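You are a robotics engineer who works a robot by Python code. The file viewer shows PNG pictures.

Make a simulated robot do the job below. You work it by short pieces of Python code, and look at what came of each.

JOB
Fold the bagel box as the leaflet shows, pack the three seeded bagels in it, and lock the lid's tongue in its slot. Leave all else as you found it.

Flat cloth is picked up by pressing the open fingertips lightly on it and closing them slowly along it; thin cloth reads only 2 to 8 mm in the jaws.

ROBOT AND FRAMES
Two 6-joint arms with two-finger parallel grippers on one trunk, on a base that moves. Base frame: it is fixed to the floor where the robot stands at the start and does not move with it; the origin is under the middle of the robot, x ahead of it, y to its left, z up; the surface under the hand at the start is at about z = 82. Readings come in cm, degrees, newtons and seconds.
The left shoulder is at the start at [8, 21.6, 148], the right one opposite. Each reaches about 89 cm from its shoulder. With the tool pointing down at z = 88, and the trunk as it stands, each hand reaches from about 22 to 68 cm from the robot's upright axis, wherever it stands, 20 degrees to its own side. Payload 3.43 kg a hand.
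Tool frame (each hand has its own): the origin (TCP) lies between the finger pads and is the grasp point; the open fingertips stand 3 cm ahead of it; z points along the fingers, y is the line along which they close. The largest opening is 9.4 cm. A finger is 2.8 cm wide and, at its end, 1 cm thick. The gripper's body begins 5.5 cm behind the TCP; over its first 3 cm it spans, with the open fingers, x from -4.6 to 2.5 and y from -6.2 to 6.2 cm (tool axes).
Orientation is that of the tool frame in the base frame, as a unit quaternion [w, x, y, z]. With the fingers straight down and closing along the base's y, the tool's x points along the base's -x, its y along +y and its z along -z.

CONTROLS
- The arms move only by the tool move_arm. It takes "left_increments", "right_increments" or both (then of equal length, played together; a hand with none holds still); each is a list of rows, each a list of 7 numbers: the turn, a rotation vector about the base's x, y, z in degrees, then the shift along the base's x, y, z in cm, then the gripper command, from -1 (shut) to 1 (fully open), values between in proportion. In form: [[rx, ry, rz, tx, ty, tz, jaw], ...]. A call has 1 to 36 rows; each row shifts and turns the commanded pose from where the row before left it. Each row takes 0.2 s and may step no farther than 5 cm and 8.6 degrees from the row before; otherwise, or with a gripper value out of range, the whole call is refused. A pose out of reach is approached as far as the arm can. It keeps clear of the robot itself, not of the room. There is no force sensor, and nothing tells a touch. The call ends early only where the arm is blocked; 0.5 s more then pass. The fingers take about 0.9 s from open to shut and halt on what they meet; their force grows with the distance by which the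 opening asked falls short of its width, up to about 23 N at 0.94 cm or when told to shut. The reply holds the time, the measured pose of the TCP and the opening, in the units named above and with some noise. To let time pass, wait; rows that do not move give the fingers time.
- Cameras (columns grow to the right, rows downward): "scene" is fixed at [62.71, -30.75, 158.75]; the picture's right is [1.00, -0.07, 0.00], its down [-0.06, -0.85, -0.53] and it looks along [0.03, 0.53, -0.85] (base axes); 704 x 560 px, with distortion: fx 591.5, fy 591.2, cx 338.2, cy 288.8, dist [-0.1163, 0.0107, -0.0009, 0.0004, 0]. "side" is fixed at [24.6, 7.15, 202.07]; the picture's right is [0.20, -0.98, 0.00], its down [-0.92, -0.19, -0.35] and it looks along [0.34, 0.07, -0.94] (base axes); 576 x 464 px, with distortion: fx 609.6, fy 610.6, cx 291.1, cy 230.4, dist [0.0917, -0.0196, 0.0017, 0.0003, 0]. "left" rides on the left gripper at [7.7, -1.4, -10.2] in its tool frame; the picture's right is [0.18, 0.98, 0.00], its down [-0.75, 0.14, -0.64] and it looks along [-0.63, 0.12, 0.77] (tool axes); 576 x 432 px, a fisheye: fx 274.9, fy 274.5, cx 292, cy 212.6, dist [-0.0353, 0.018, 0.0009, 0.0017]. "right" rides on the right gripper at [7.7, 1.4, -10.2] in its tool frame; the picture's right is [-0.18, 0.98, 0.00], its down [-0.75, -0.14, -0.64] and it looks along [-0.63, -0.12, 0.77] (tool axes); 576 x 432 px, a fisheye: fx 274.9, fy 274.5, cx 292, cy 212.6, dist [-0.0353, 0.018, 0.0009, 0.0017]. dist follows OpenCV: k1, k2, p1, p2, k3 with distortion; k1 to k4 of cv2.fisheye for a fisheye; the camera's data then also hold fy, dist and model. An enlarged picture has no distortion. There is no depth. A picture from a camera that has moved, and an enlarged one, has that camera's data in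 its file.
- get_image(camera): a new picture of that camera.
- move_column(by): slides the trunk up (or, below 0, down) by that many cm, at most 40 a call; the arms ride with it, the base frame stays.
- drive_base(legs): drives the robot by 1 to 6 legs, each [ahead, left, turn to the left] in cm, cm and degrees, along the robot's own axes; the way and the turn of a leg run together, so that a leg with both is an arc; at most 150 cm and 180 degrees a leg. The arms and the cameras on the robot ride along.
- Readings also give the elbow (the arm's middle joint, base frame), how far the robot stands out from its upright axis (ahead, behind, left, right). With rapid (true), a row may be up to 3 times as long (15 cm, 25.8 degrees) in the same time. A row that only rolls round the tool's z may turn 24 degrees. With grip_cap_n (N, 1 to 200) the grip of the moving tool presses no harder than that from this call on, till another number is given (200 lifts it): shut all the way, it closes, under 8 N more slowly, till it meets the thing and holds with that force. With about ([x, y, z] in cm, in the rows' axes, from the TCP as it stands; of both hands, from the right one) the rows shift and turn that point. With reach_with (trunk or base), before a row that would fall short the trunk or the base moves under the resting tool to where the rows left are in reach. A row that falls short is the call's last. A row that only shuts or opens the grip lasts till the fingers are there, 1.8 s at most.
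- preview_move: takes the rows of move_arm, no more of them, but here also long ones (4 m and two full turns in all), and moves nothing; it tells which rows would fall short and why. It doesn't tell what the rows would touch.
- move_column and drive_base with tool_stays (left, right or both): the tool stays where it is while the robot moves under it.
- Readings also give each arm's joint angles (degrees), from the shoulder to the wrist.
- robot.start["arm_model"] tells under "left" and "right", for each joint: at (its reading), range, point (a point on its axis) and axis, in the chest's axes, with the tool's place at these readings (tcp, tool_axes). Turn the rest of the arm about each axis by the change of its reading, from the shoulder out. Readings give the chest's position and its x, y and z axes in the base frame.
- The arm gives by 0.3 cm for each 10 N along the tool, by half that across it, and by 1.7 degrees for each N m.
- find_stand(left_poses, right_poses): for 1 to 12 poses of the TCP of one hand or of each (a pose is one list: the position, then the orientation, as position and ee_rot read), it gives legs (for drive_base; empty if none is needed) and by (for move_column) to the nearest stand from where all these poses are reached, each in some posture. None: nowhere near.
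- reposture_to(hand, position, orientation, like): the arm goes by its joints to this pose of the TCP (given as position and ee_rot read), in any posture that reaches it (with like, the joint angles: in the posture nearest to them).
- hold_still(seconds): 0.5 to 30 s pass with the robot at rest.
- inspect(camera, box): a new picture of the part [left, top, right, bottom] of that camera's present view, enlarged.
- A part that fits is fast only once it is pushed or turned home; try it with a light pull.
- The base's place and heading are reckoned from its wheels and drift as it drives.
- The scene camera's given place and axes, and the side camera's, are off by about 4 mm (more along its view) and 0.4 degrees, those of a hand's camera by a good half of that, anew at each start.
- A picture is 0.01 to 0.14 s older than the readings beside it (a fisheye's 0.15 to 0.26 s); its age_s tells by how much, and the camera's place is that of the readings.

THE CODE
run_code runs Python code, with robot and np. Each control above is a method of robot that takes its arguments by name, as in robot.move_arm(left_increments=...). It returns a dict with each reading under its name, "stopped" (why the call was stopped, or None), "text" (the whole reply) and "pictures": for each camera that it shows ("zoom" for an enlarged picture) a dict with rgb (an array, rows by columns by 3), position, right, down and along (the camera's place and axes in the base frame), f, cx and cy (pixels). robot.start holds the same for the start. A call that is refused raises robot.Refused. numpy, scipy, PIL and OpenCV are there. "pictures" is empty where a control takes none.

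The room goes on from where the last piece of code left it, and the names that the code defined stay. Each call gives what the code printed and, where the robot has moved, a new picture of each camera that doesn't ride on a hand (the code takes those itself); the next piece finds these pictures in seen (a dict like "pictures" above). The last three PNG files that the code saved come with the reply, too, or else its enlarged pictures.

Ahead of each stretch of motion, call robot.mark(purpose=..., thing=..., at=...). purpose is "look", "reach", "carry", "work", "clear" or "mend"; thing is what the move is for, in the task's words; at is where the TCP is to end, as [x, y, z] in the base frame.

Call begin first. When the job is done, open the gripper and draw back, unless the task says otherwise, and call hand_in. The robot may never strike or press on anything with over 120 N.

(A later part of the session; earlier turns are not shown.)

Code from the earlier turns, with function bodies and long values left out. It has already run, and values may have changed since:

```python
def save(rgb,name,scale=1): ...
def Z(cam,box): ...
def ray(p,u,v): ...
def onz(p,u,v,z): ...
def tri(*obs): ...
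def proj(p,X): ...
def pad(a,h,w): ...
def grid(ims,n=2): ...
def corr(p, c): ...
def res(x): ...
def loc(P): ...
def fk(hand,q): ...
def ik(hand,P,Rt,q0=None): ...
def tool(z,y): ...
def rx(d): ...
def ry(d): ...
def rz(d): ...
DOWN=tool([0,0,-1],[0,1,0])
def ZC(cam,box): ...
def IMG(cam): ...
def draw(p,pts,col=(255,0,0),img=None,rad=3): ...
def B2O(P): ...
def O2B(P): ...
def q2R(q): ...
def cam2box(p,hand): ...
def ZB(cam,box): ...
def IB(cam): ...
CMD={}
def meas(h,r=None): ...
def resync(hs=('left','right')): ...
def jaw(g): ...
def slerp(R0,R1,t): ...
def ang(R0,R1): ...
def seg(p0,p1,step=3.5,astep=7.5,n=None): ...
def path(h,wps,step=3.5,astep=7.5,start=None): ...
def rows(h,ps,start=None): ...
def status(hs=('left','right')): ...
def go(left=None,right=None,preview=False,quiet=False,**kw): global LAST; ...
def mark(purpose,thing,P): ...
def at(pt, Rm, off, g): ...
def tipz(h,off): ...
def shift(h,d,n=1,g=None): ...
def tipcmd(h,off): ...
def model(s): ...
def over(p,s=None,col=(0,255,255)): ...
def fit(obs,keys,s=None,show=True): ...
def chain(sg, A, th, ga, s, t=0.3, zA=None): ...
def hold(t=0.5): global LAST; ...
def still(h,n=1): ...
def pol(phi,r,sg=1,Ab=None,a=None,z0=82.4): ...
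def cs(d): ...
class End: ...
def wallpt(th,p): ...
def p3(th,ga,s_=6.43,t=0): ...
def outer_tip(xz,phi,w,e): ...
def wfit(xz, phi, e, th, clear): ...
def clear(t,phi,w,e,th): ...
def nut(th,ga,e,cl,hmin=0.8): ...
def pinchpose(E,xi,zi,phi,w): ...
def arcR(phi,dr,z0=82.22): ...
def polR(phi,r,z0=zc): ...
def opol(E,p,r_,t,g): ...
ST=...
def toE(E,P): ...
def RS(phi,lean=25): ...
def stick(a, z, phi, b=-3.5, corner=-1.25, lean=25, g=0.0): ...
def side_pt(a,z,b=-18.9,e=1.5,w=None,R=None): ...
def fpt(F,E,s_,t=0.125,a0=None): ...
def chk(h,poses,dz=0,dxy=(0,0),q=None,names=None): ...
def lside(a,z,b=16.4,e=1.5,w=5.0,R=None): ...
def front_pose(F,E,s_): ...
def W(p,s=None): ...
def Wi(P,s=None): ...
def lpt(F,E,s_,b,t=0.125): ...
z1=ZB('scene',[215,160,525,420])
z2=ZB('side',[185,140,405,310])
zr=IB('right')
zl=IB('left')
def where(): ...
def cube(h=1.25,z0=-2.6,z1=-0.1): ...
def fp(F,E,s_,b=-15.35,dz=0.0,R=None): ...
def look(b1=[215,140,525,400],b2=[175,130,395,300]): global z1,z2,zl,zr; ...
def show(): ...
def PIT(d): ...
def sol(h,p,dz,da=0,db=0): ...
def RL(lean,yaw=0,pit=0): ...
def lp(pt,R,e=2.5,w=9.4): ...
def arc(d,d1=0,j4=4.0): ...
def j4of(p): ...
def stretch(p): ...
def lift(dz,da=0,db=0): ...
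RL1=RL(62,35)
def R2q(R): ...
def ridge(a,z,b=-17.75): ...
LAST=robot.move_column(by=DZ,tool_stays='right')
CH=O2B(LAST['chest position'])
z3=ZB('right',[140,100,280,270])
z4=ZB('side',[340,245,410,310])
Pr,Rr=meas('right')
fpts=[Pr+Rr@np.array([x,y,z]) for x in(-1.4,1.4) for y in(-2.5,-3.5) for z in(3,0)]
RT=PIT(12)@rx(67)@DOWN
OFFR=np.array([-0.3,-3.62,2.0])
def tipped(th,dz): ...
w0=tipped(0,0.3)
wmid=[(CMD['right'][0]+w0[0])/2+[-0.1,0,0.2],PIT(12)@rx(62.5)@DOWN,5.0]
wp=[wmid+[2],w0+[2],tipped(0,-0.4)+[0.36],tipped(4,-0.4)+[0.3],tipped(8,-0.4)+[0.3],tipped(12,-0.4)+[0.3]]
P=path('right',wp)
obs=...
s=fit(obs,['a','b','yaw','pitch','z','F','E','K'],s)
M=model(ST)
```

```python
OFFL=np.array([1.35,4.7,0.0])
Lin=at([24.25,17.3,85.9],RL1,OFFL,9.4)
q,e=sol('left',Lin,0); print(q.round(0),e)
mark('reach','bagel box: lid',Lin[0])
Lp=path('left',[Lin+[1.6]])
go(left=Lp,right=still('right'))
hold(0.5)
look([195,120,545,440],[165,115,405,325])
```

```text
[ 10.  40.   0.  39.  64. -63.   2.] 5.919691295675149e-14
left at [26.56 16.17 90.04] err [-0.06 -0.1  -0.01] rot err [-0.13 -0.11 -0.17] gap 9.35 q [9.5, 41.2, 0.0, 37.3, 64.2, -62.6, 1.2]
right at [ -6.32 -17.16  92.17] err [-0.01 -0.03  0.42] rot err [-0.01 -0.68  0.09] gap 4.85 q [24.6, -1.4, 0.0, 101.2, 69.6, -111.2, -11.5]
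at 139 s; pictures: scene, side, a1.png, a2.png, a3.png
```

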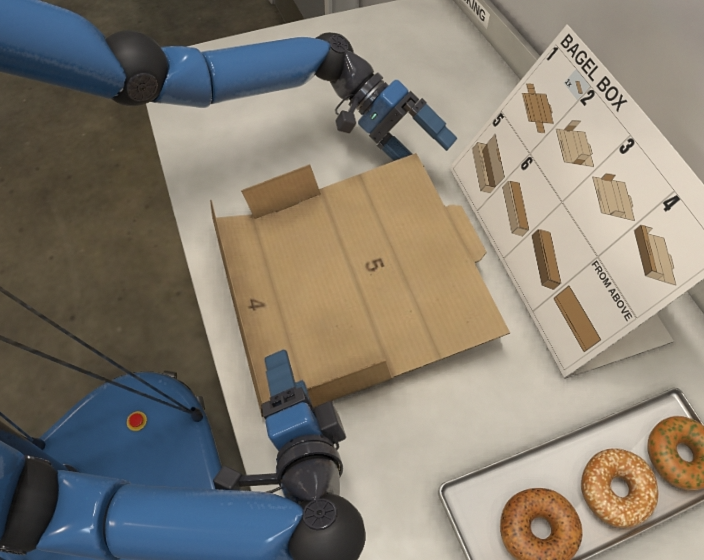

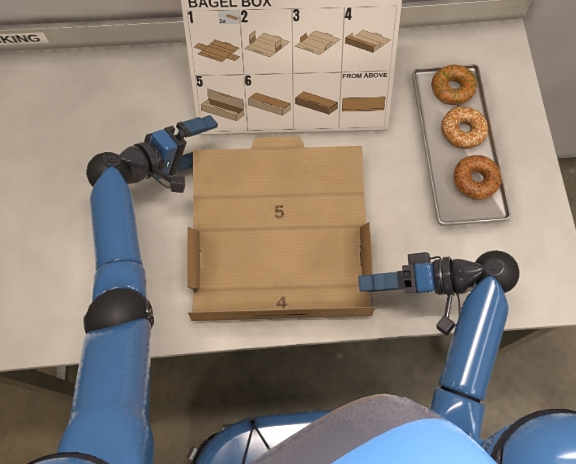

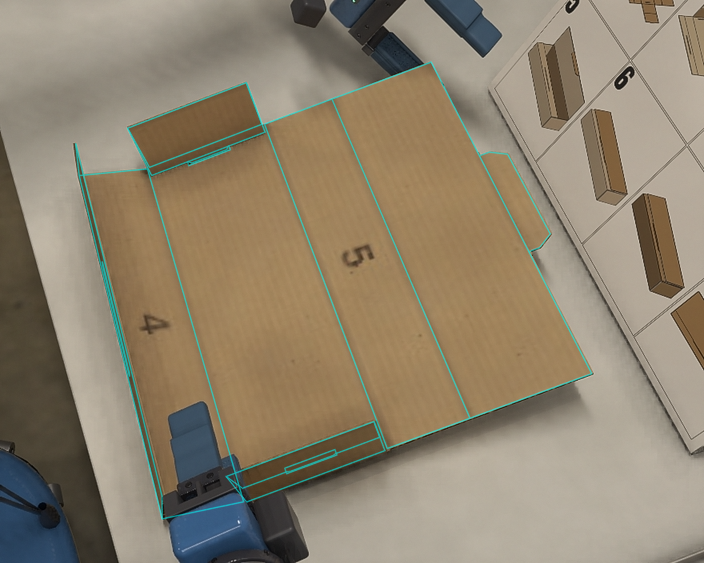

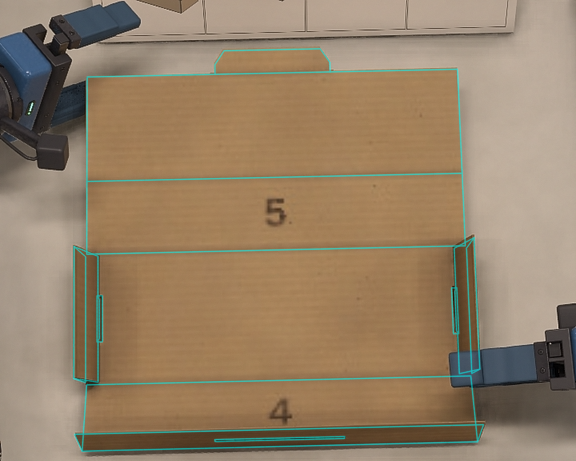

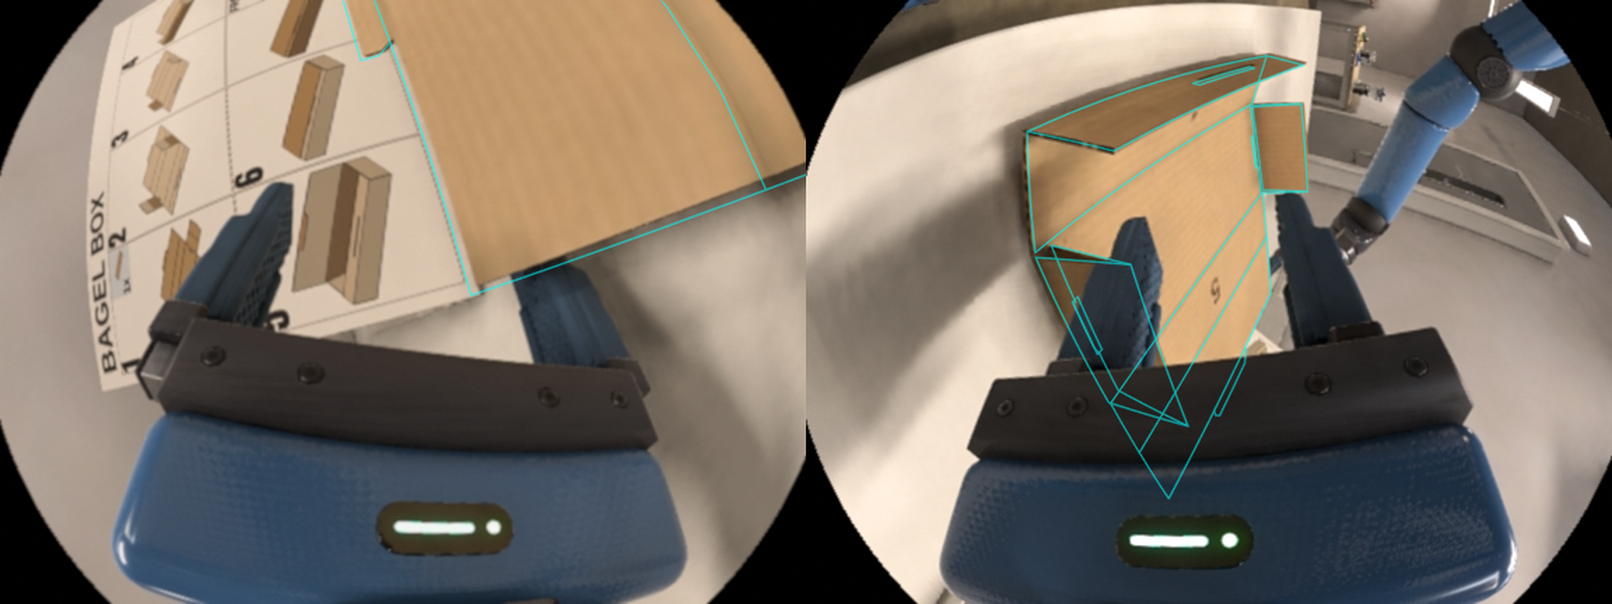

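```python
STt=dict(ST); ST.update(a=2.88,b=0.75,yaw=-3.05,z=82.22,pitch=0,roll=0,K=0,F=23)
RH=rz(ST['yaw'])@PIT(30)@DOWN
def holder(z,a=0.8,b=7.8): return at(W([a,b,0])+[0,0,z+0.7-0.11],RH,[0,0,3],9.4)   # z: height of the front corner of the tips over the floor
c=CMD['right']
w1=[c[0]+[0.3,0,0.05],c[1],5.0]; w2=[c[0]+[0.5,0,0.45],c[1],5.0]; w3=[c[0]+[0.55,0,1.2],c[1],5.0]
Rm1=slerp(c[1],RH,0.2); Rm2=slerp(c[1],RH,0.5); Rm3=slerp(c[1],RH,0.8)
wp=[w1+[0.2],w2+[0.3],w3+[1],[np.array([-5.2,-14.5,95.2]),Rm1,6.0],[np.array([-3.5,-7.5,95.6]),Rm2,7.5],[np.array([-1.2,1.5,93.6]),Rm3,9.0],holder(4.0,a=-0.4),holder(1.6,a=0.6)+[1.5]]
P=path('right',wp); print(len(P)); chk('right',wp)
HPR=np.array([[x,y,3] for x in(-1.4,1.4) for y in(-1,1)],float)
for p in P:
    X=p[0]+(HPR*[1,p[2]/2+1,1])@p[1].T; cam=p[0]+p[1]@[8.3,1.4,-9.4]
    print(Wi(X[np.argmin(X[:,2])]).round(1),'cam',Wi(cam).round(1))
go(right=P,preview=True)
```

```text
18
   right  [ -6.  -17.1  91.8] [  24.   -1.    0.  100.   69. -111.  -11.] 0.0
   right  [ -5.8 -17.1  92.2] [  23.   -0.    0.  100.   70. -111.  -10.] 0.0
   right  [ -5.8 -17.1  92.9] [  23.   -0.    0.  102.   70. -111.   -9.] 0.0
   right  [ -5.2 -14.5  95.2] [  16.   -4.    0.  116.   58. -105.   -1.] 0.0
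   right  [-3.5 -7.5 95.6] [ -6.  -5.   0. 126.  30. -94.  14.] 0.0
   right  [-1.2  1.5 93.6] [-33.   4.   0. 117.  -4. -91.  33.] 0.0
   right  [ 1.4  8.6 89.4] [-45.  15.   0.  94. -22. -88.  45.] 0.0
   right  [ 2.4  8.6 87. ] [-44.  15.   0.  89. -22. -84.  46.] 0.0
[ -8.6 -17.    5. ] cam [-16.8 -26.9  12.7]
[ -8.4 -17.    5. ] cam [-16.6 -26.9  12.7]
[ -8.3 -17.    5.2] cam [-16.5 -26.9  12.9]
[ -8.2 -16.9   5.4] cam [-16.4 -26.9  13.1]
[ -8.2 -16.9   6.1] cam [-16.4 -26.9  13.9]
[ -7.7 -16.2   6.9] cam [-16.7 -24.8  15.6]
[ -7.3 -15.6   7.8] cam [-16.9 -22.6  17.2]
[ -6.7 -14.    7.8] cam [-16.9 -19.3  17.8]
[ -6.1 -12.4   7.9] cam [-16.9 -15.9  18.2]
[ -5.5 -10.8   8.1] cam [-16.8 -12.5  18.5]
[-4.8 -8.6  7.6] cam [-16.5  -8.4  17.8]
[-4.2 -6.3  7.2] cam [-16.2  -4.3  17.1]
[-3.6 -4.1  6.9] cam [-15.8  -0.1  16.2]
[-2.9 -2.1  5.9] cam [-15.1   3.   14.6]
[-2.3  0.   4.9] cam [-14.5   6.1  12.9]
[-1.6  2.1  3.9] cam [-13.8   9.2  11.2]
[-1.1  2.1  2.7] cam [-13.3   9.2  10. ]
[-0.6  2.1  1.5] cam [-12.8   9.2   8.8]
18 rows every row is in reach
at 139 s; pictures: scene, side
```

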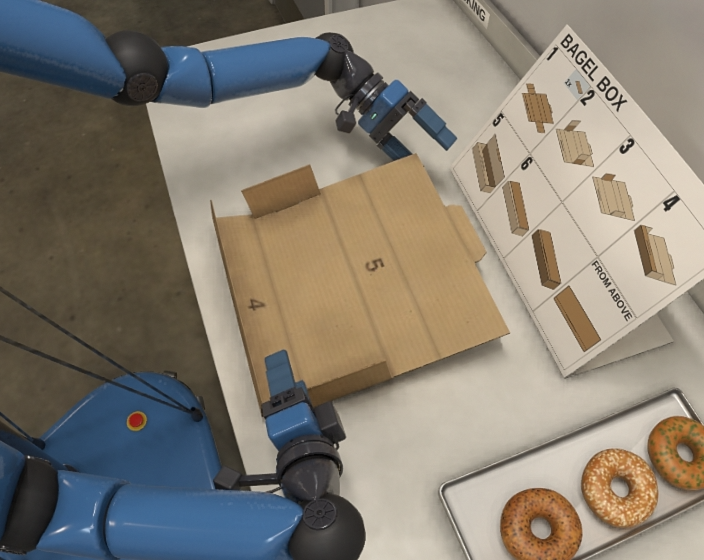

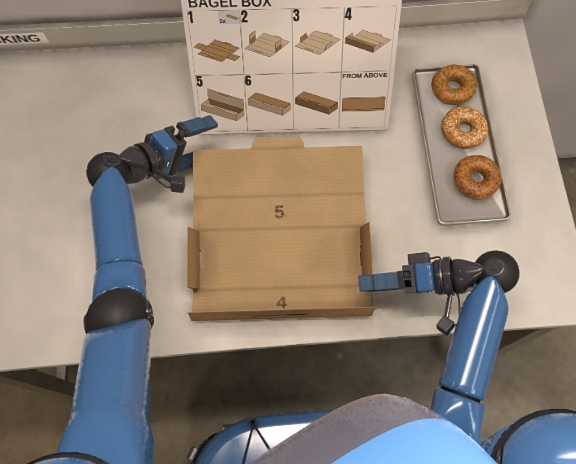

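```python
mark('reach','bagel box: floor',P[-1][0])
go(left=still('left'),right=P)
hold(0.5)
ST.update(pitch=-8,z=82.2+0.85)
look([195,100,545,420],[165,115,405,325])
```

```text
left at [26.6  16.2  90.04] err [-0.02 -0.07 -0.01] rot err [ 0.18 -0.06 -0.2 ] gap 9.35 q [9.5, 41.1, 0.0, 37.8, 64.0, -62.8, 1.5]
right at [ 2.21  8.55 86.76] err [-0.19 -0.04 -0.25] rot err [ 0.23 -0.01 -0.14] gap 9.29 q [-44.1, 14.5, 0.0, 89.8, -21.9, -83.4, 46.2]
at 144 s; pictures: scene, side, a1.png, a2.png, a3.png
```

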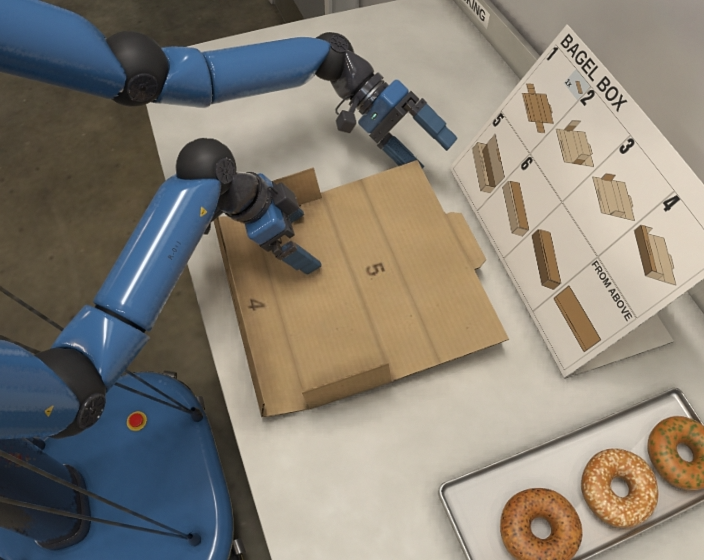

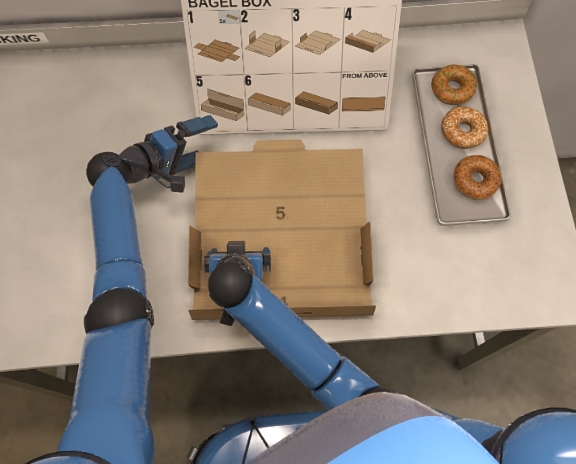

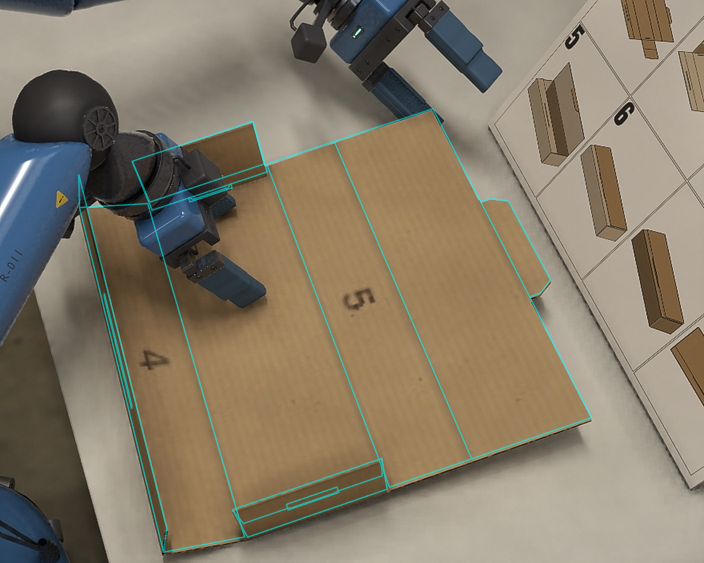

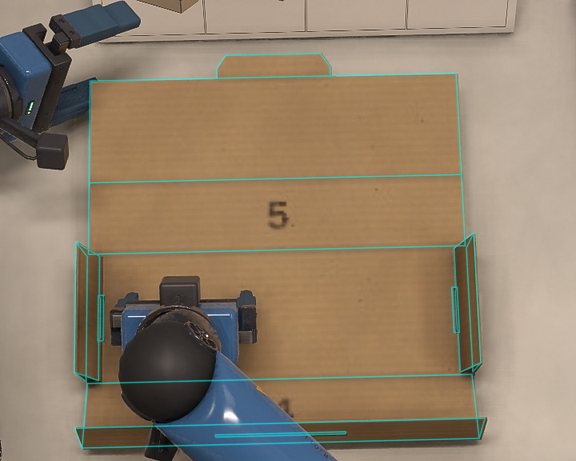

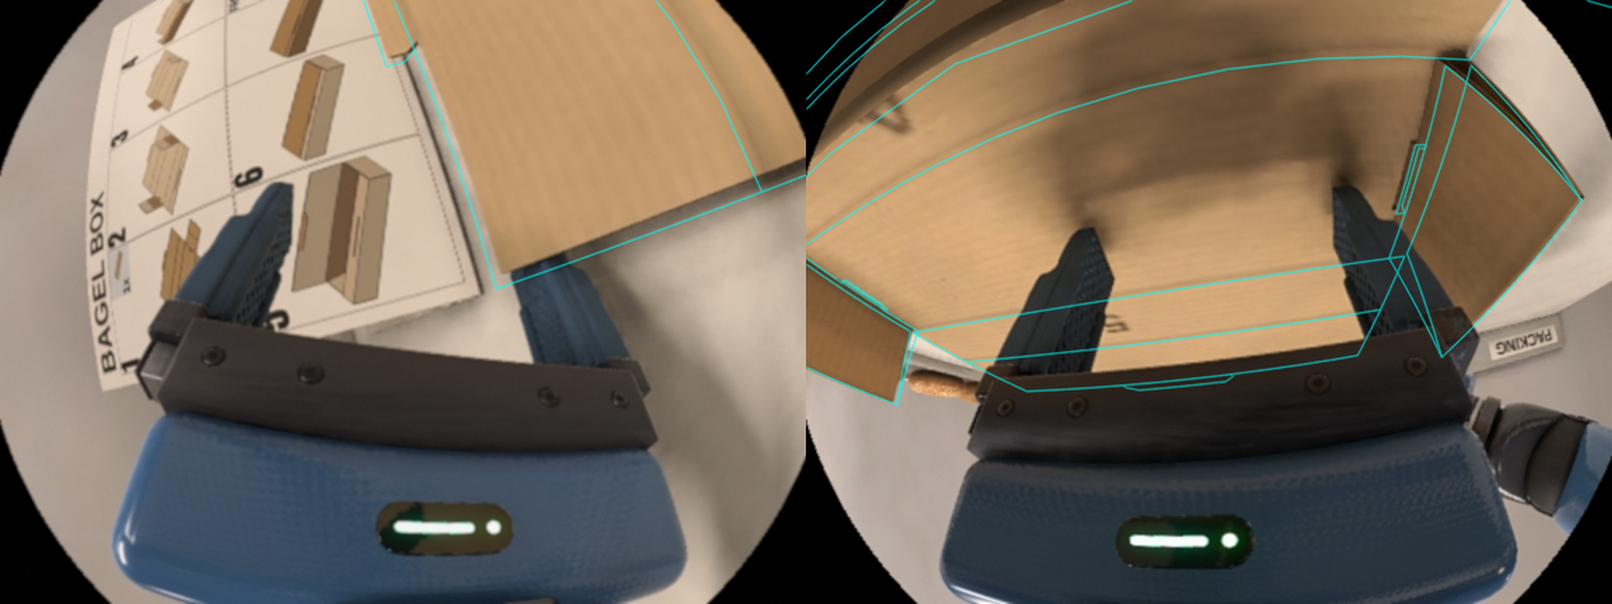

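```python
P=path('right',[holder(0.8,a=0.85)+[1],holder(-0.7,a=1.0)+[0.4]])
mark('work','bagel box: floor',P[-1][0])
go(left=still('left'),right=P)
hold(0.5); status()
ST.update(pitch=0,z=82.22,K=15)
look([195,100,545,420],[165,115,405,325])
z3=ZB('left',[330,120,490,260]); Pl,Rl=meas('left')
fpts=[Pl+Rl@np.array([x,4.68,z]) for x in(-1.4,1.4) for z in(3,2,1,0,-1)]
save(grid([draw(z3,fpts,img=over(z3)),over(zr)]),'a3.png',1.4)
```

```text
left at [26.55 16.19 90.06] err [-0.07 -0.07  0.01] rot err [ 0.18 -0.06 -0.2 ] gap 9.4 q [9.5, 41.1, 0.0, 37.7, 64.0, -62.7, 1.4]
right at [ 2.62  8.55 85.83] err [-0.17 -0.02  0.15] rot err [ 0.05 -0.24 -0.06] gap 9.31 q [-43.6, 14.7, 0.0, 87.7, -22.0, -81.4, 46.5]
left at [26.56 16.2  90.06] err [-0.06 -0.07  0.01] rot err [ 0.18 -0.06 -0.2 ] gap 9.4 q [9.5, 41.1, 0.0, 37.7, 64.0, -62.7, 1.4]
right at [ 2.62  8.55 85.83] err [-0.17 -0.02  0.15] rot err [-0.03 -0.22 -0.2 ] gap 9.31 q [-43.6, 14.7, 0.0, 87.7, -22.0, -81.4, 46.5]
at 146 s; pictures: scene, side, a1.png, a2.png, a3.png
```

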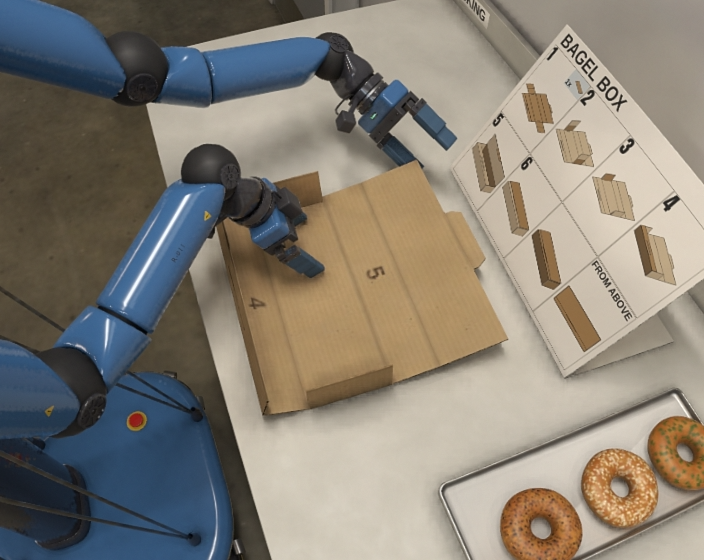

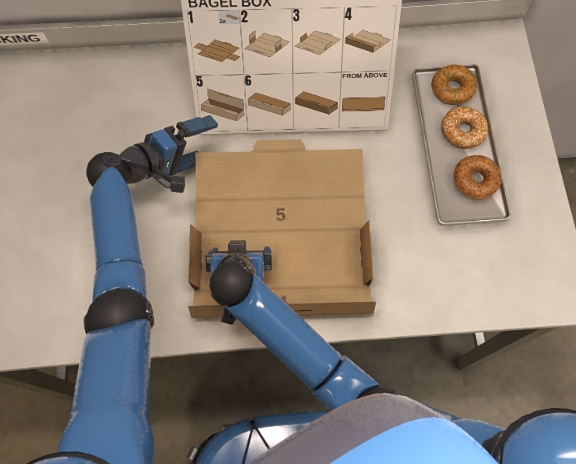

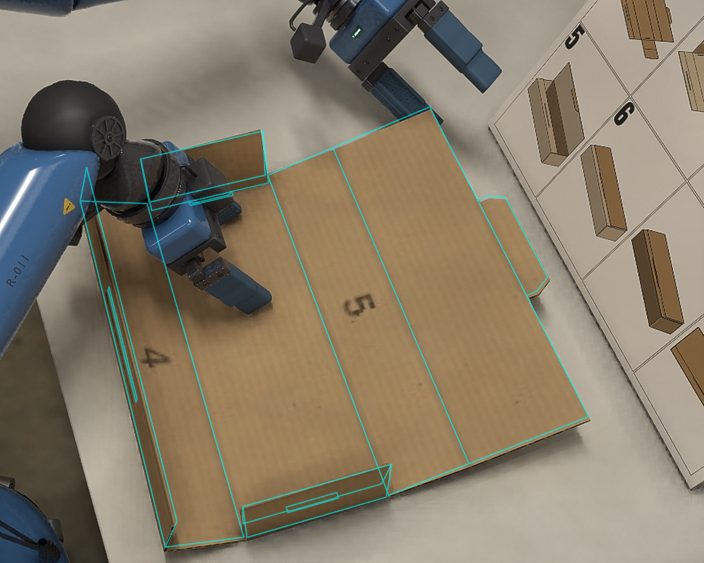

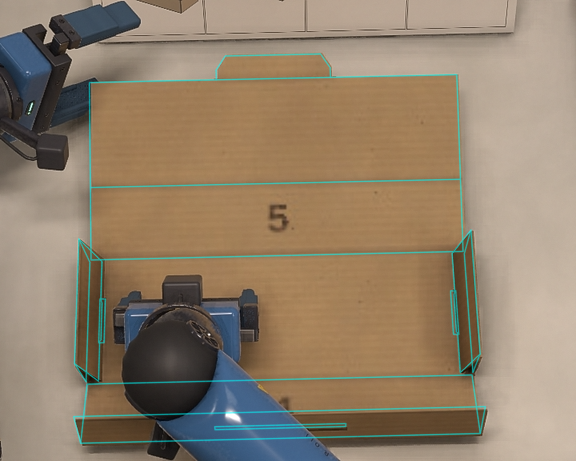

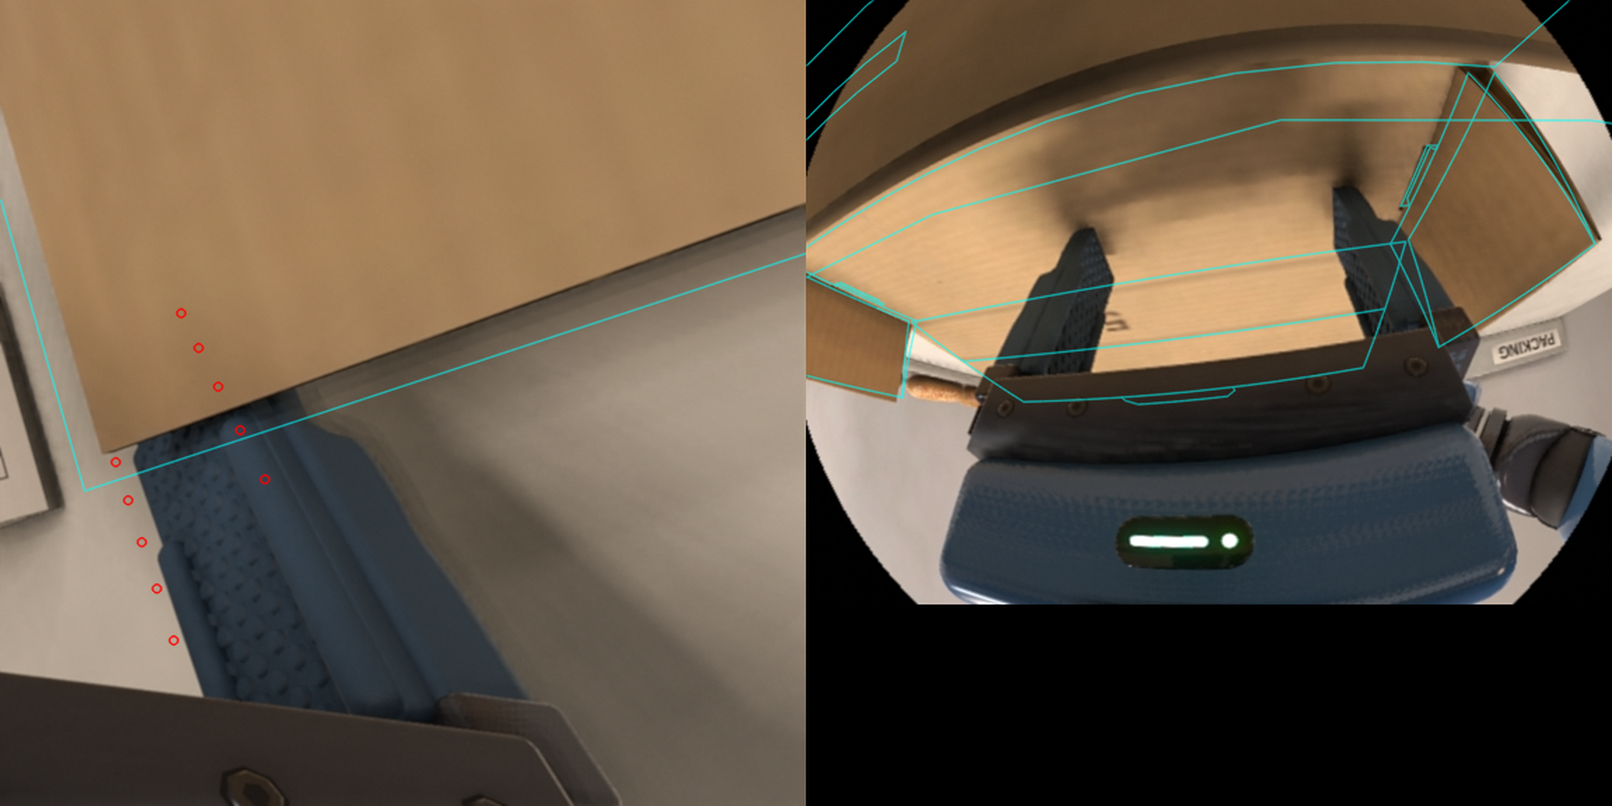

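```python
z3=ZB('scene',[290,340,420,440]); z4=ZB('scene',[250,150,380,250])
z1r=z1['rgb']; save(over(z3),'a1.png'); save(over(z4),'a2.png'); save(zr['rgb'],'a3.png',2)
```

```text
at 146 s; pictures: a1.png, a2.png, a3.png
```

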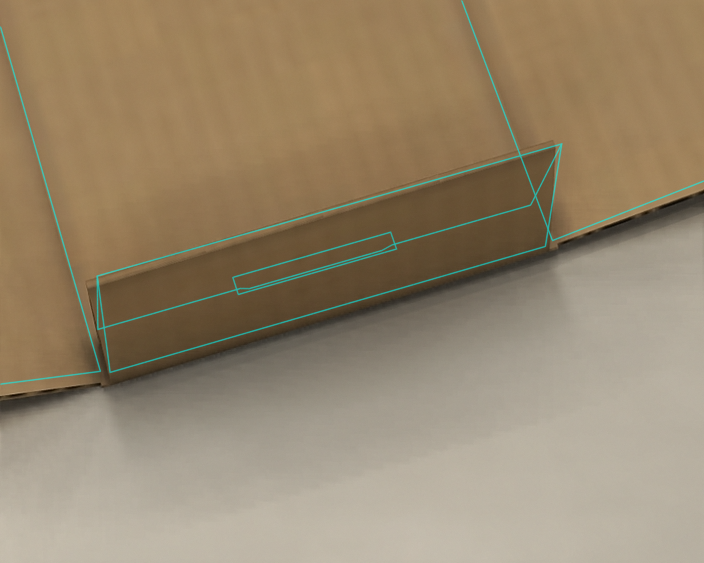

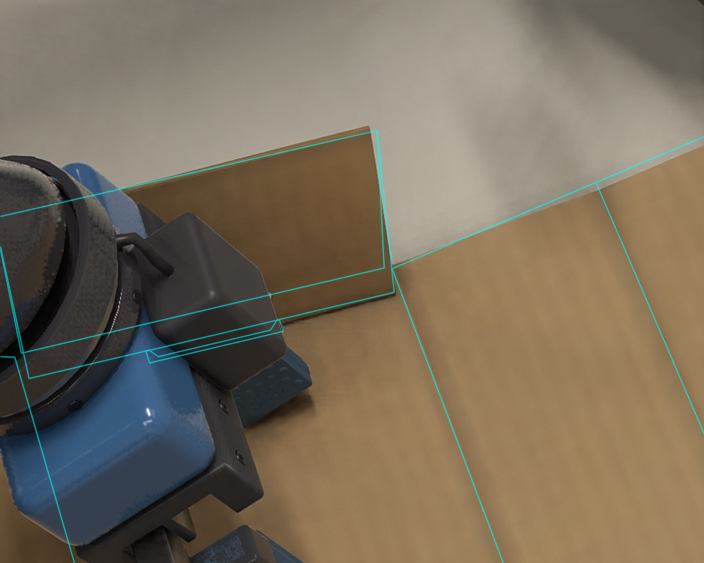

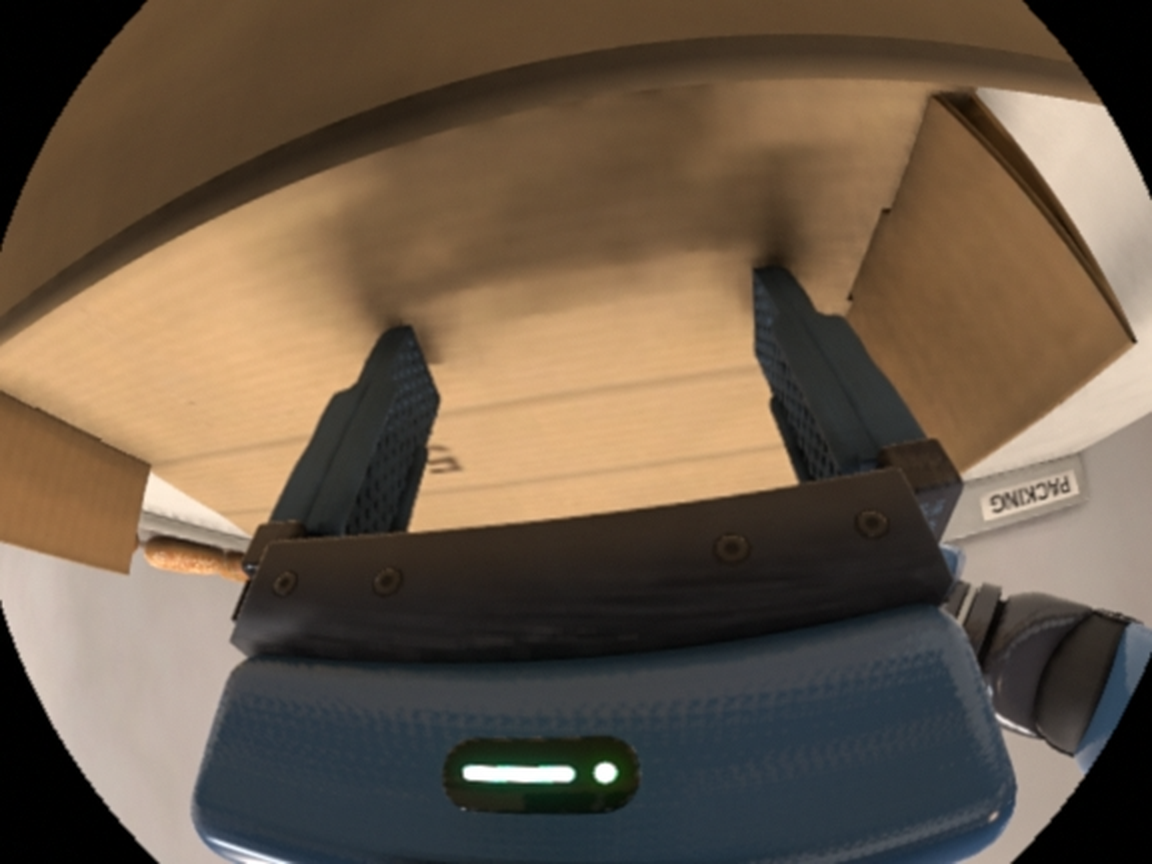

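```python
obs=[('K2l',z1,432,110),('K2r',z1,590,421),('K2l',z2,92,83),('K2r',z2,459,76),('RBb',z3,556,145),('RBf',z3,89,285),('RAf',z3,107,380),('RAb',z3,548,247),('LBb',z4,369,127),('RBb',z2,473,234),('LBb',z2,79,242),('LBb',zr,567,171),('RBb',zr,64,287)]
s=fit(obs,['a','b','yaw','pitch','z','K'],ST); 
hf=W([-6.08,0,0],s); ST.update(yaw=s['yaw'],pitch=0,z=82.25); d=hf-W([-6.08,0,0]); ST['a']+=d[0]; ST['b']+=d[1]; print(ST)
print('contact',Wi(tipz('left',[1.25,4.7,0.5])))
def fingerpts(w,sg=1):
    P=[]
    for z in np.arange(3,-4,-0.1):
        th=0.9 if z>0.2 else min(1.5,0.9+(0.2-z)*1.5); hx=1.25 if z>0.2 else 1.4
        if z>2.95: th=0.75; hx=1.15
        for x in(-hx,hx):
            for y in(0,th): P.append([x,sg*(w/2+y),z])
    return np.array(P)
FP=fingerpts(9.4)
def lidframe(K,D):
    K1=np.array([6.08,0])+6.95*cs(K); u=cs(K+D); n=cs(K+D-90)
    Rb=rz(ST['yaw']); return W([K1[0],0,K1[1]]),np.stack([Rb@[u[0],0,u[1]],Rb@[0,1,0],Rb@[n[0],0,n[1]]],1)
def roll_path(seq,c_tool,c_lid,FP=FP,w=9.4):
    out=[]; log=[]
    for K,D,R,slip in seq:
        O,B=lidframe(K,D); c_lid=c_lid+np.array([slip[0],slip[1],0]); P=O+B@c_lid-R@c_tool
        X=(P+FP@R.T-O)@B; ok=(X[:,1]<17.75)&(X[:,0]<10.2)
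        i=np.argmin(np.where(ok,X[:,2],9)); P=P+B[:,2]*(0.125-X[i,2]); c_tool=FP[i]; c_lid=np.array([X[i,0],X[i,1],0.125])
        out.append([P,R,w]); log.append((K,D,c_tool.round(1),c_lid.round(2)))
    return out,log,c_tool,c_lid
def RLk(K): 
    u=np.clip((K-12)/70,0,1); return RL(62-2*u,35-31*u)
Ks=np.arange(18,91,4.5)
seq=[(K,0,RLk(K),(0,0)) for K in Ks]+[(90.5,D,RLk(90),(0,0)) for D in (4,8,13,18,24,30,36,42)]
c0=Wi(tipcmd('left',[1.25,4.7,0.5])); rho=np.hypot(c0[0]-6.08,c0[2]); print(rho,np.degrees(np.arctan2(c0[2],c0[0]-6.08)))
LP,log,ct,cl=roll_path(seq,np.array([1.25,4.7,0.5]),np.array([rho-6.95,17.65,0.125]))
q=LAST['left_joint angles']
for p,l in zip(LP,log):
    q,e=ik('left',p[0]-CH,p[1],q); print(l,p[0].round(1),q.round(0),round(e,2))
```

```text
{'a': 2.88, 'b': 1.05, 'yaw': -1.87, 'pitch': -13.41, 'z': 81.22, 'K': -4.23} res [0.84 0.67 1.12 1.21 1.15 1.01 0.7  0.6  1.77 0.86 1.55 7.95 0.42]
{'a': np.float64(3.0506220694079103), 'b': np.float64(1.048601452883694), 'yaw': np.float64(-1.8691104866947112), 'z': 82.25, 'LA': 89, 'LB': 169, 'RA': 91, 'RB': 169, 'F': 23, 'E': np.float64(84.94103333569164), 'K': 15, 'D': 0.0, 'T': 0.0, 'pitch': 0, 'roll': 0}
contact [20.95 16.59  3.43]
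15.308739423167278 12.890732805660688
(np.float64(18.0), 0, array([1.2, 4.7, 0.4]), array([ 8.33, 17.72,  0.12])) [26.3 17.2 91.2] [ 11.  41.   0.  39.  63. -67.   1.] 0.0
(np.float64(22.5), 0, array([1.2, 4.7, 0.4]), array([ 8.33, 17.72,  0.12])) [25.9 17.1 92.3] [ 11.  41.   0.  42.  62. -70.   3.] 0.0
(np.float64(27.0), 0, array([1.2, 4.7, 0.4]), array([ 8.33, 17.72,  0.12])) [25.4 17.1 93.4] [ 12.  40.   0.  45.  62. -73.   4.] 0.0
(np.float64(31.5), 0, array([1.2, 4.7, 0.4]), array([ 8.33, 17.72,  0.12])) [24.8 17.  94.4] [ 12.  40.   0.  48.  61. -76.   5.] 0.0
(np.float64(36.0), 0, array([1.2, 4.7, 0.4]), array([ 8.33, 17.72,  0.12])) [24.1 16.9 95.4] [ 12.  39.   0.  51.  61. -79.   6.] 0.0
(np.float64(40.5), 0, array([1.2, 4.7, 0.4]), array([ 8.33, 17.72,  0.12])) [23.3 16.9 96.4] [ 12.  39.   0.  54.  60. -82.   7.] 0.0
(np.float64(45.0), 0, array([1.2, 4.7, 0.4]), array([ 8.33, 17.72,  0.12])) [22.4 16.8 97.3] [ 13.  38.   0.  57.  60. -85.   8.] 0.0
(np.float64(49.5), 0, array([1.2, 4.7, 0.4]), array([ 8.33, 17.72,  0.12])) [21.5 16.8 98.1] [ 13.  38.   0.  59.  60. -88.   9.] 0.0
(np.float64(54.0), 0, array([1.2, 4.7, 0.4]), array([ 8.33, 17.72,  0.12])) [20.5 16.8 98.8] [ 13.  37.   0.  62.  61. -91.   9.] 0.0
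(np.float64(58.5), 0, array([1.2, 4.7, 0.4]), array([ 8.33, 17.72,  0.12])) [19.5 16.7 99.5] [ 13.  36.   0.  65.  61. -94.  10.] 0.0
(np.float64(63.0), 0, array([1.2, 4.7, 0.4]), array([ 8.33, 17.72,  0.12])) [ 18.4  16.7 100.1] [ 13.  35.   0.  67.  61. -97.  10.] 0.0
(np.float64(67.5), 0, array([1.2, 4.7, 0.4]), array([ 8.33, 17.72,  0.12])) [ 17.2  16.7 100.6] [ 14.  34.   0.  69.  62. -99.  11.] 0.0
(np.float64(72.0), 0, array([1.2, 4.7, 0.4]), array([ 8.33, 17.72,  0.12])) [ 16.1  16.6 101. ] [  14.   34.    0.   72.   62. -102.   11.] 0.0
(np.float64(76.5), 0, array([1.2, 4.7, 0.4]), array([ 8.33, 17.72,  0.12])) [ 14.9  16.6 101.4] [  14.   33.    0.   74.   63. -105.   11.] 0.0
(np.float64(81.0), 0, array([1.2, 4.7, 0.4]), array([ 8.33, 17.72,  0.12])) [ 13.6  16.6 101.6] [  14.   32.    0.   76.   63. -107.   11.] 0.0
(np.float64(85.5), 0, array([1.2, 4.7, 0.4]), array([ 8.33, 17.72,  0.12])) [ 12.4  16.6 101.7] [  14.   30.    0.   79.   64. -108.   12.] 0.0
(np.float64(90.0), 0, array([1.2, 5.6, 0.9]), array([ 7.3 , 17.74,  0.12])) [ 11.2  16.6 101.8] [  15.   28.    0.   83.   64. -109.   13.] 0.0
(90.5, 4, array([1.2, 5.6, 0.9]), array([ 7.3 , 17.74,  0.12])) [ 10.6  16.7 101.8] [  15.   27.    0.   84.   65. -110.   14.] 0.0
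(90.5, 8, array([1.2, 5.6, 0.9]), array([ 7.3 , 17.74,  0.12])) [ 10.1  16.7 101.7] [  15.   26.    0.   85.   65. -110.   14.] 0.0
(90.5, 13, array([1.2, 5.6, 2.9]), array([ 6.28, 16.02,  0.12])) [  9.5  16.7 101.6] [  15.   26.    0.   87.   65. -110.   15.] 0.0
(90.5, 18, array([1.2, 5.6, 2.9]), array([ 6.28, 16.02,  0.12])) [  9.   16.7 101.5] [  16.   25.    0.   88.   65. -111.   15.] 0.0
(90.5, 24, array([1.2, 5.6, 2.9]), array([ 6.28, 16.02,  0.12])) [  8.4  16.7 101.3] [  16.   24.    0.   89.   65. -111.   15.] 0.0
(90.5, 30, array([1.2, 5.6, 2.9]), array([ 6.28, 16.02,  0.12])) [  7.8  16.8 101. ] [  16.   23.    0.   90.   65. -111.   15.] 0.0
(90.5, 36, array([1.2, 5.6, 2.9]), array([ 6.28, 16.02,  0.12])) [  7.2  16.8 100.6] [  16.   22.    0.   91.   65. -111.   15.] 0.0
(90.5, 42, array([1.2, 5.6, 2.9]), array([ 6.28, 16.02,  0.12])) [  6.7  16.8 100.2] [  16.   21.    0.   92.   65. -111.   14.] 0.0
at 146 s; pictures: none, as the robot has not moved
```

```python
ST.update(a=2.88,b=0.75,yaw=-3.05,z=82.22,pitch=0,roll=0,K=15)
obs=[('K2l',z1,432,110),('K2r',z1,590,421),('K2l',z2,92,83),('K2r',z2,459,76),('RBb',z3,556,145),('RBf',z3,89,285),('RAf',z3,107,380),('RAb',z3,548,247),('LBb',z4,369,127),('RBb',z2,473,234),('LBb',z2,79,242),('LBf',zr,567,171),('RBb',zr,64,287)]
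s=fit(obs,['a','b','yaw','pitch','z','K'],ST); 
hf=W([-6.08,0,0],s); print(hf); ST.update(yaw=s['yaw'],pitch=0,z=82.25); d=hf-W([-6.08,0,0]); ST['a']+=d[0]; ST['b']+=d[1]; print(ST)
c0=Wi(tipcmd('left',[1.25,4.7,0.5])); rho=np.hypot(c0[0]-6.08,c0[2]); print(c0,rho,np.degrees(np.arctan2(c0[2],c0[0]-6.08)))
LP,log,ct,cl=roll_path(seq,np.array([1.25,4.7,0.5]),np.array([rho-6.95,17.5,0.125]))
print(CMD['left'][0]); 
for p,l in list(zip(LP,log))[::3]: print(l,p[0].round(1))
```

```text
{'a': 2.77, 'b': 0.55, 'yaw': -3.14, 'pitch': -2.32, 'z': 82.43, 'K': 9.75} res [0.1  0.07 0.03 0.1  0.14 0.13 0.01 0.1  0.04 0.22 0.19 0.08 0.08]
[-3.3   0.89 82.19]
{'a': np.float64(2.7757071724702143), 'b': np.float64(0.554028469324866), 'yaw': np.float64(-3.138718755041988), 'z': 82.25, 'LA': 89, 'LB': 169, 'RA': 91, 'RB': 169, 'F': 23, 'E': np.float64(84.94103333569164), 'K': 15, 'D': 0.0, 'T': 0.0, 'pitch': 0, 'roll': 0}
[20.88 17.61  3.42] 15.185503700818922 12.997169943826608
[26.62 16.27 90.05]
(np.float64(18.0), 0, array([1.4, 4.7, 0.1]), array([ 7.98, 17.7 ,  0.12])) [26.4 16.1 90.9]
(np.float64(31.5), 0, array([1.4, 4.7, 0.1]), array([ 7.98, 17.7 ,  0.12])) [24.8 15.9 94.1]
(np.float64(45.0), 0, array([1.4, 4.7, 0.1]), array([ 7.98, 17.7 ,  0.12])) [22.5 15.7 96.9]
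(np.float64(58.5), 0, array([1.4, 4.7, 0.1]), array([ 7.98, 17.7 ,  0.12])) [19.6 15.7 99.1]
(np.float64(72.0), 0, array([1.4, 4.7, 0.1]), array([ 7.98, 17.7 ,  0.12])) [ 16.3  15.6 100.5]
(np.float64(85.5), 0, array([1.4, 4.7, 0.1]), array([ 7.98, 17.7 ,  0.12])) [ 12.7  15.7 101.2]
(90.5, 8, array([1.2, 5.6, 0.6]), array([ 6.94, 17.74,  0.12])) [ 10.3  15.8 101.2]
(90.5, 24, array([1.2, 5.6, 2.9]), array([ 5.77, 15.76,  0.12])) [  8.6  15.9 100.8]
(90.5, 42, array([1.2, 5.6, 2.9]), array([ 5.77, 15.76,  0.12])) [ 7.1 16.  99.8]
at 146 s; pictures: none, as the robot has not moved
```

```python
Rp=shift('right',[0.15,0,-0.75],n=3)
Lp=still('left',2)+LP[:11]
mark('work','bagel box: back wall',Lp[-1][0])
go(left=Lp,right=Rp)
hold(0.5); status()
ST.update(K=63)
look([195,80,545,400],[165,115,405,325])
```

```text
left at [18.38 15.6  99.96] err [-0.16 -0.04  0.32] rot err [ 0.35 -0.55 -0.05] gap 9.36 q [11.8, 35.5, 0.0, 66.1, 60.8, -95.3, 9.7]
right at [ 2.69  8.62 85.63] err [-0.24  0.05  0.7 ] rot err [-0.01 -0.45 -0.42] gap 9.3 q [-43.6, 14.9, 0.0, 86.7, -22.2, -80.7, 47.0]
left at [18.38 15.59 99.95] err [-0.16 -0.05  0.31] rot err [ 0.35 -0.45 -0.1 ] gap 9.36 q [11.8, 35.6, 0.0, 65.9, 60.8, -95.4, 9.7]
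right at [ 2.69  8.62 85.63] err [-0.24  0.05  0.7 ] rot err [-0.01 -0.45 -0.42] gap 9.3 q [-43.6, 14.9, 0.0, 86.7, -22.2, -80.7, 47.0]
at 149 s; pictures: scene, side, a1.png, a2.png, a3.png
```

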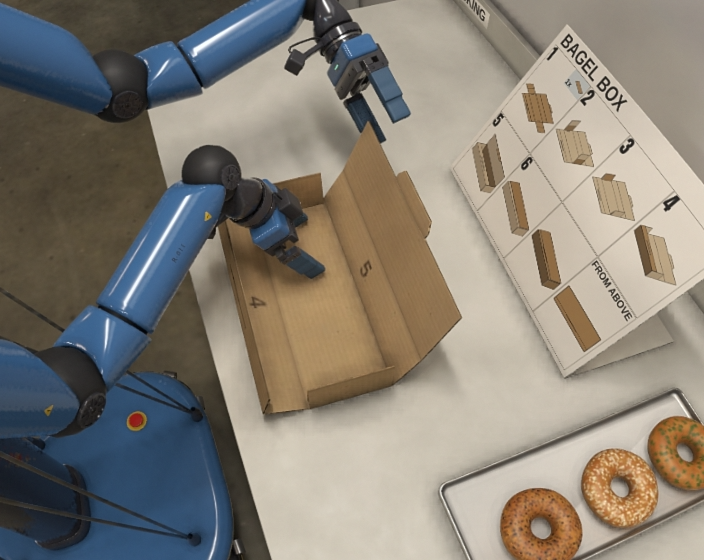

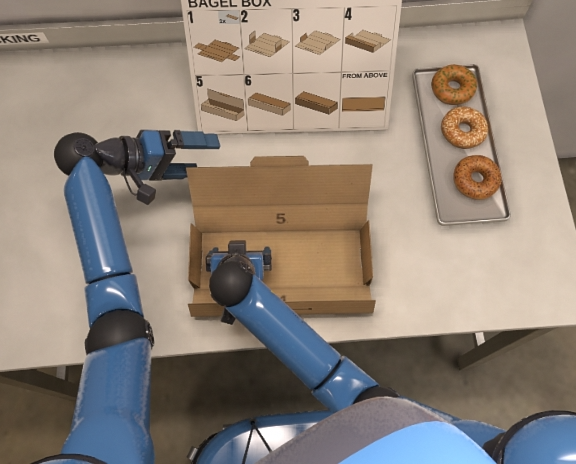

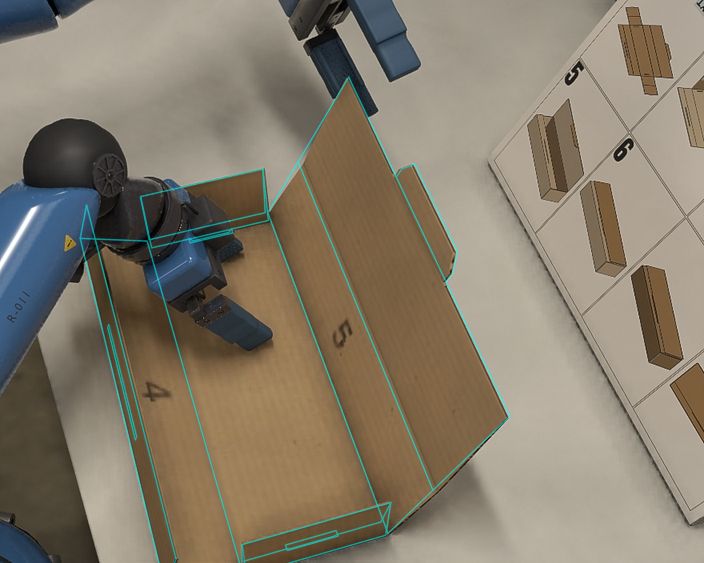

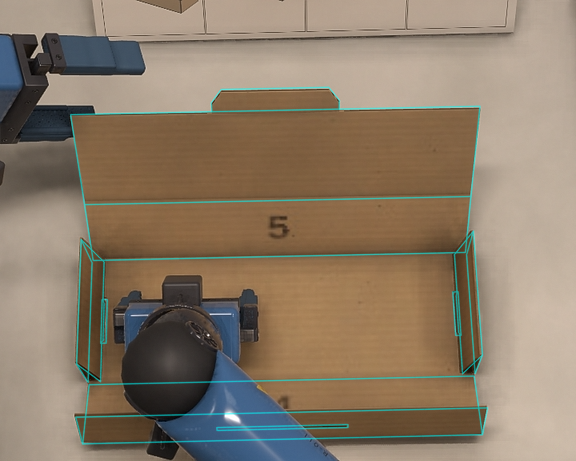

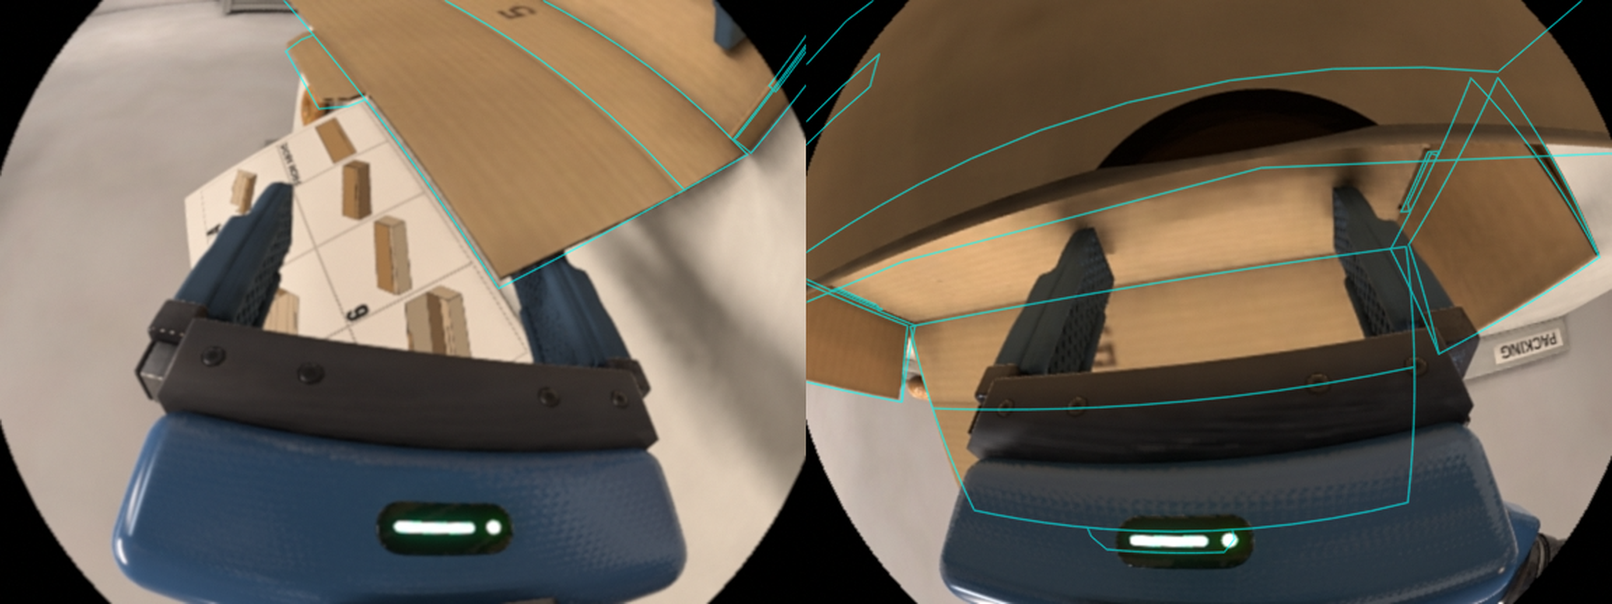

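```python
Lp=LP[11:]
mark('work','bagel box: lid',Lp[-1][0])
go(left=Lp,right=still('right'))
hold(0.5); status()
ST.update(K=90.5,D=40)
look([195,80,505,400],[165,125,405,335])
```

```text
left at [  7.07  15.84 100.01] err [-0.05 -0.13  0.17] rot err [ 0.24 -0.62  0.07] gap 9.32 q [14.7, 21.3, 0.0, 90.4, 64.3, -109.6, 13.7]
right at [ 2.7   8.63 85.63] err [-0.24  0.06  0.7 ] rot err [-0.01 -0.45 -0.42] gap 9.3 q [-43.6, 14.9, 0.0, 86.7, -22.2, -80.7, 47.0]
left at [  7.06  15.83 100.01] err [-0.05 -0.14  0.17] rot err [ 0.25 -0.52  0.01] gap 9.32 q [14.7, 21.3, 0.0, 90.4, 64.3, -109.6, 13.8]
right at [ 2.7   8.63 85.63] err [-0.24  0.06  0.7 ] rot err [-0.01 -0.45 -0.42] gap 9.3 q [-43.6, 14.9, 0.0, 86.7, -22.2, -80.7, 47.0]
at 153 s; pictures: scene, side, a1.png, a2.png, a3.png
```

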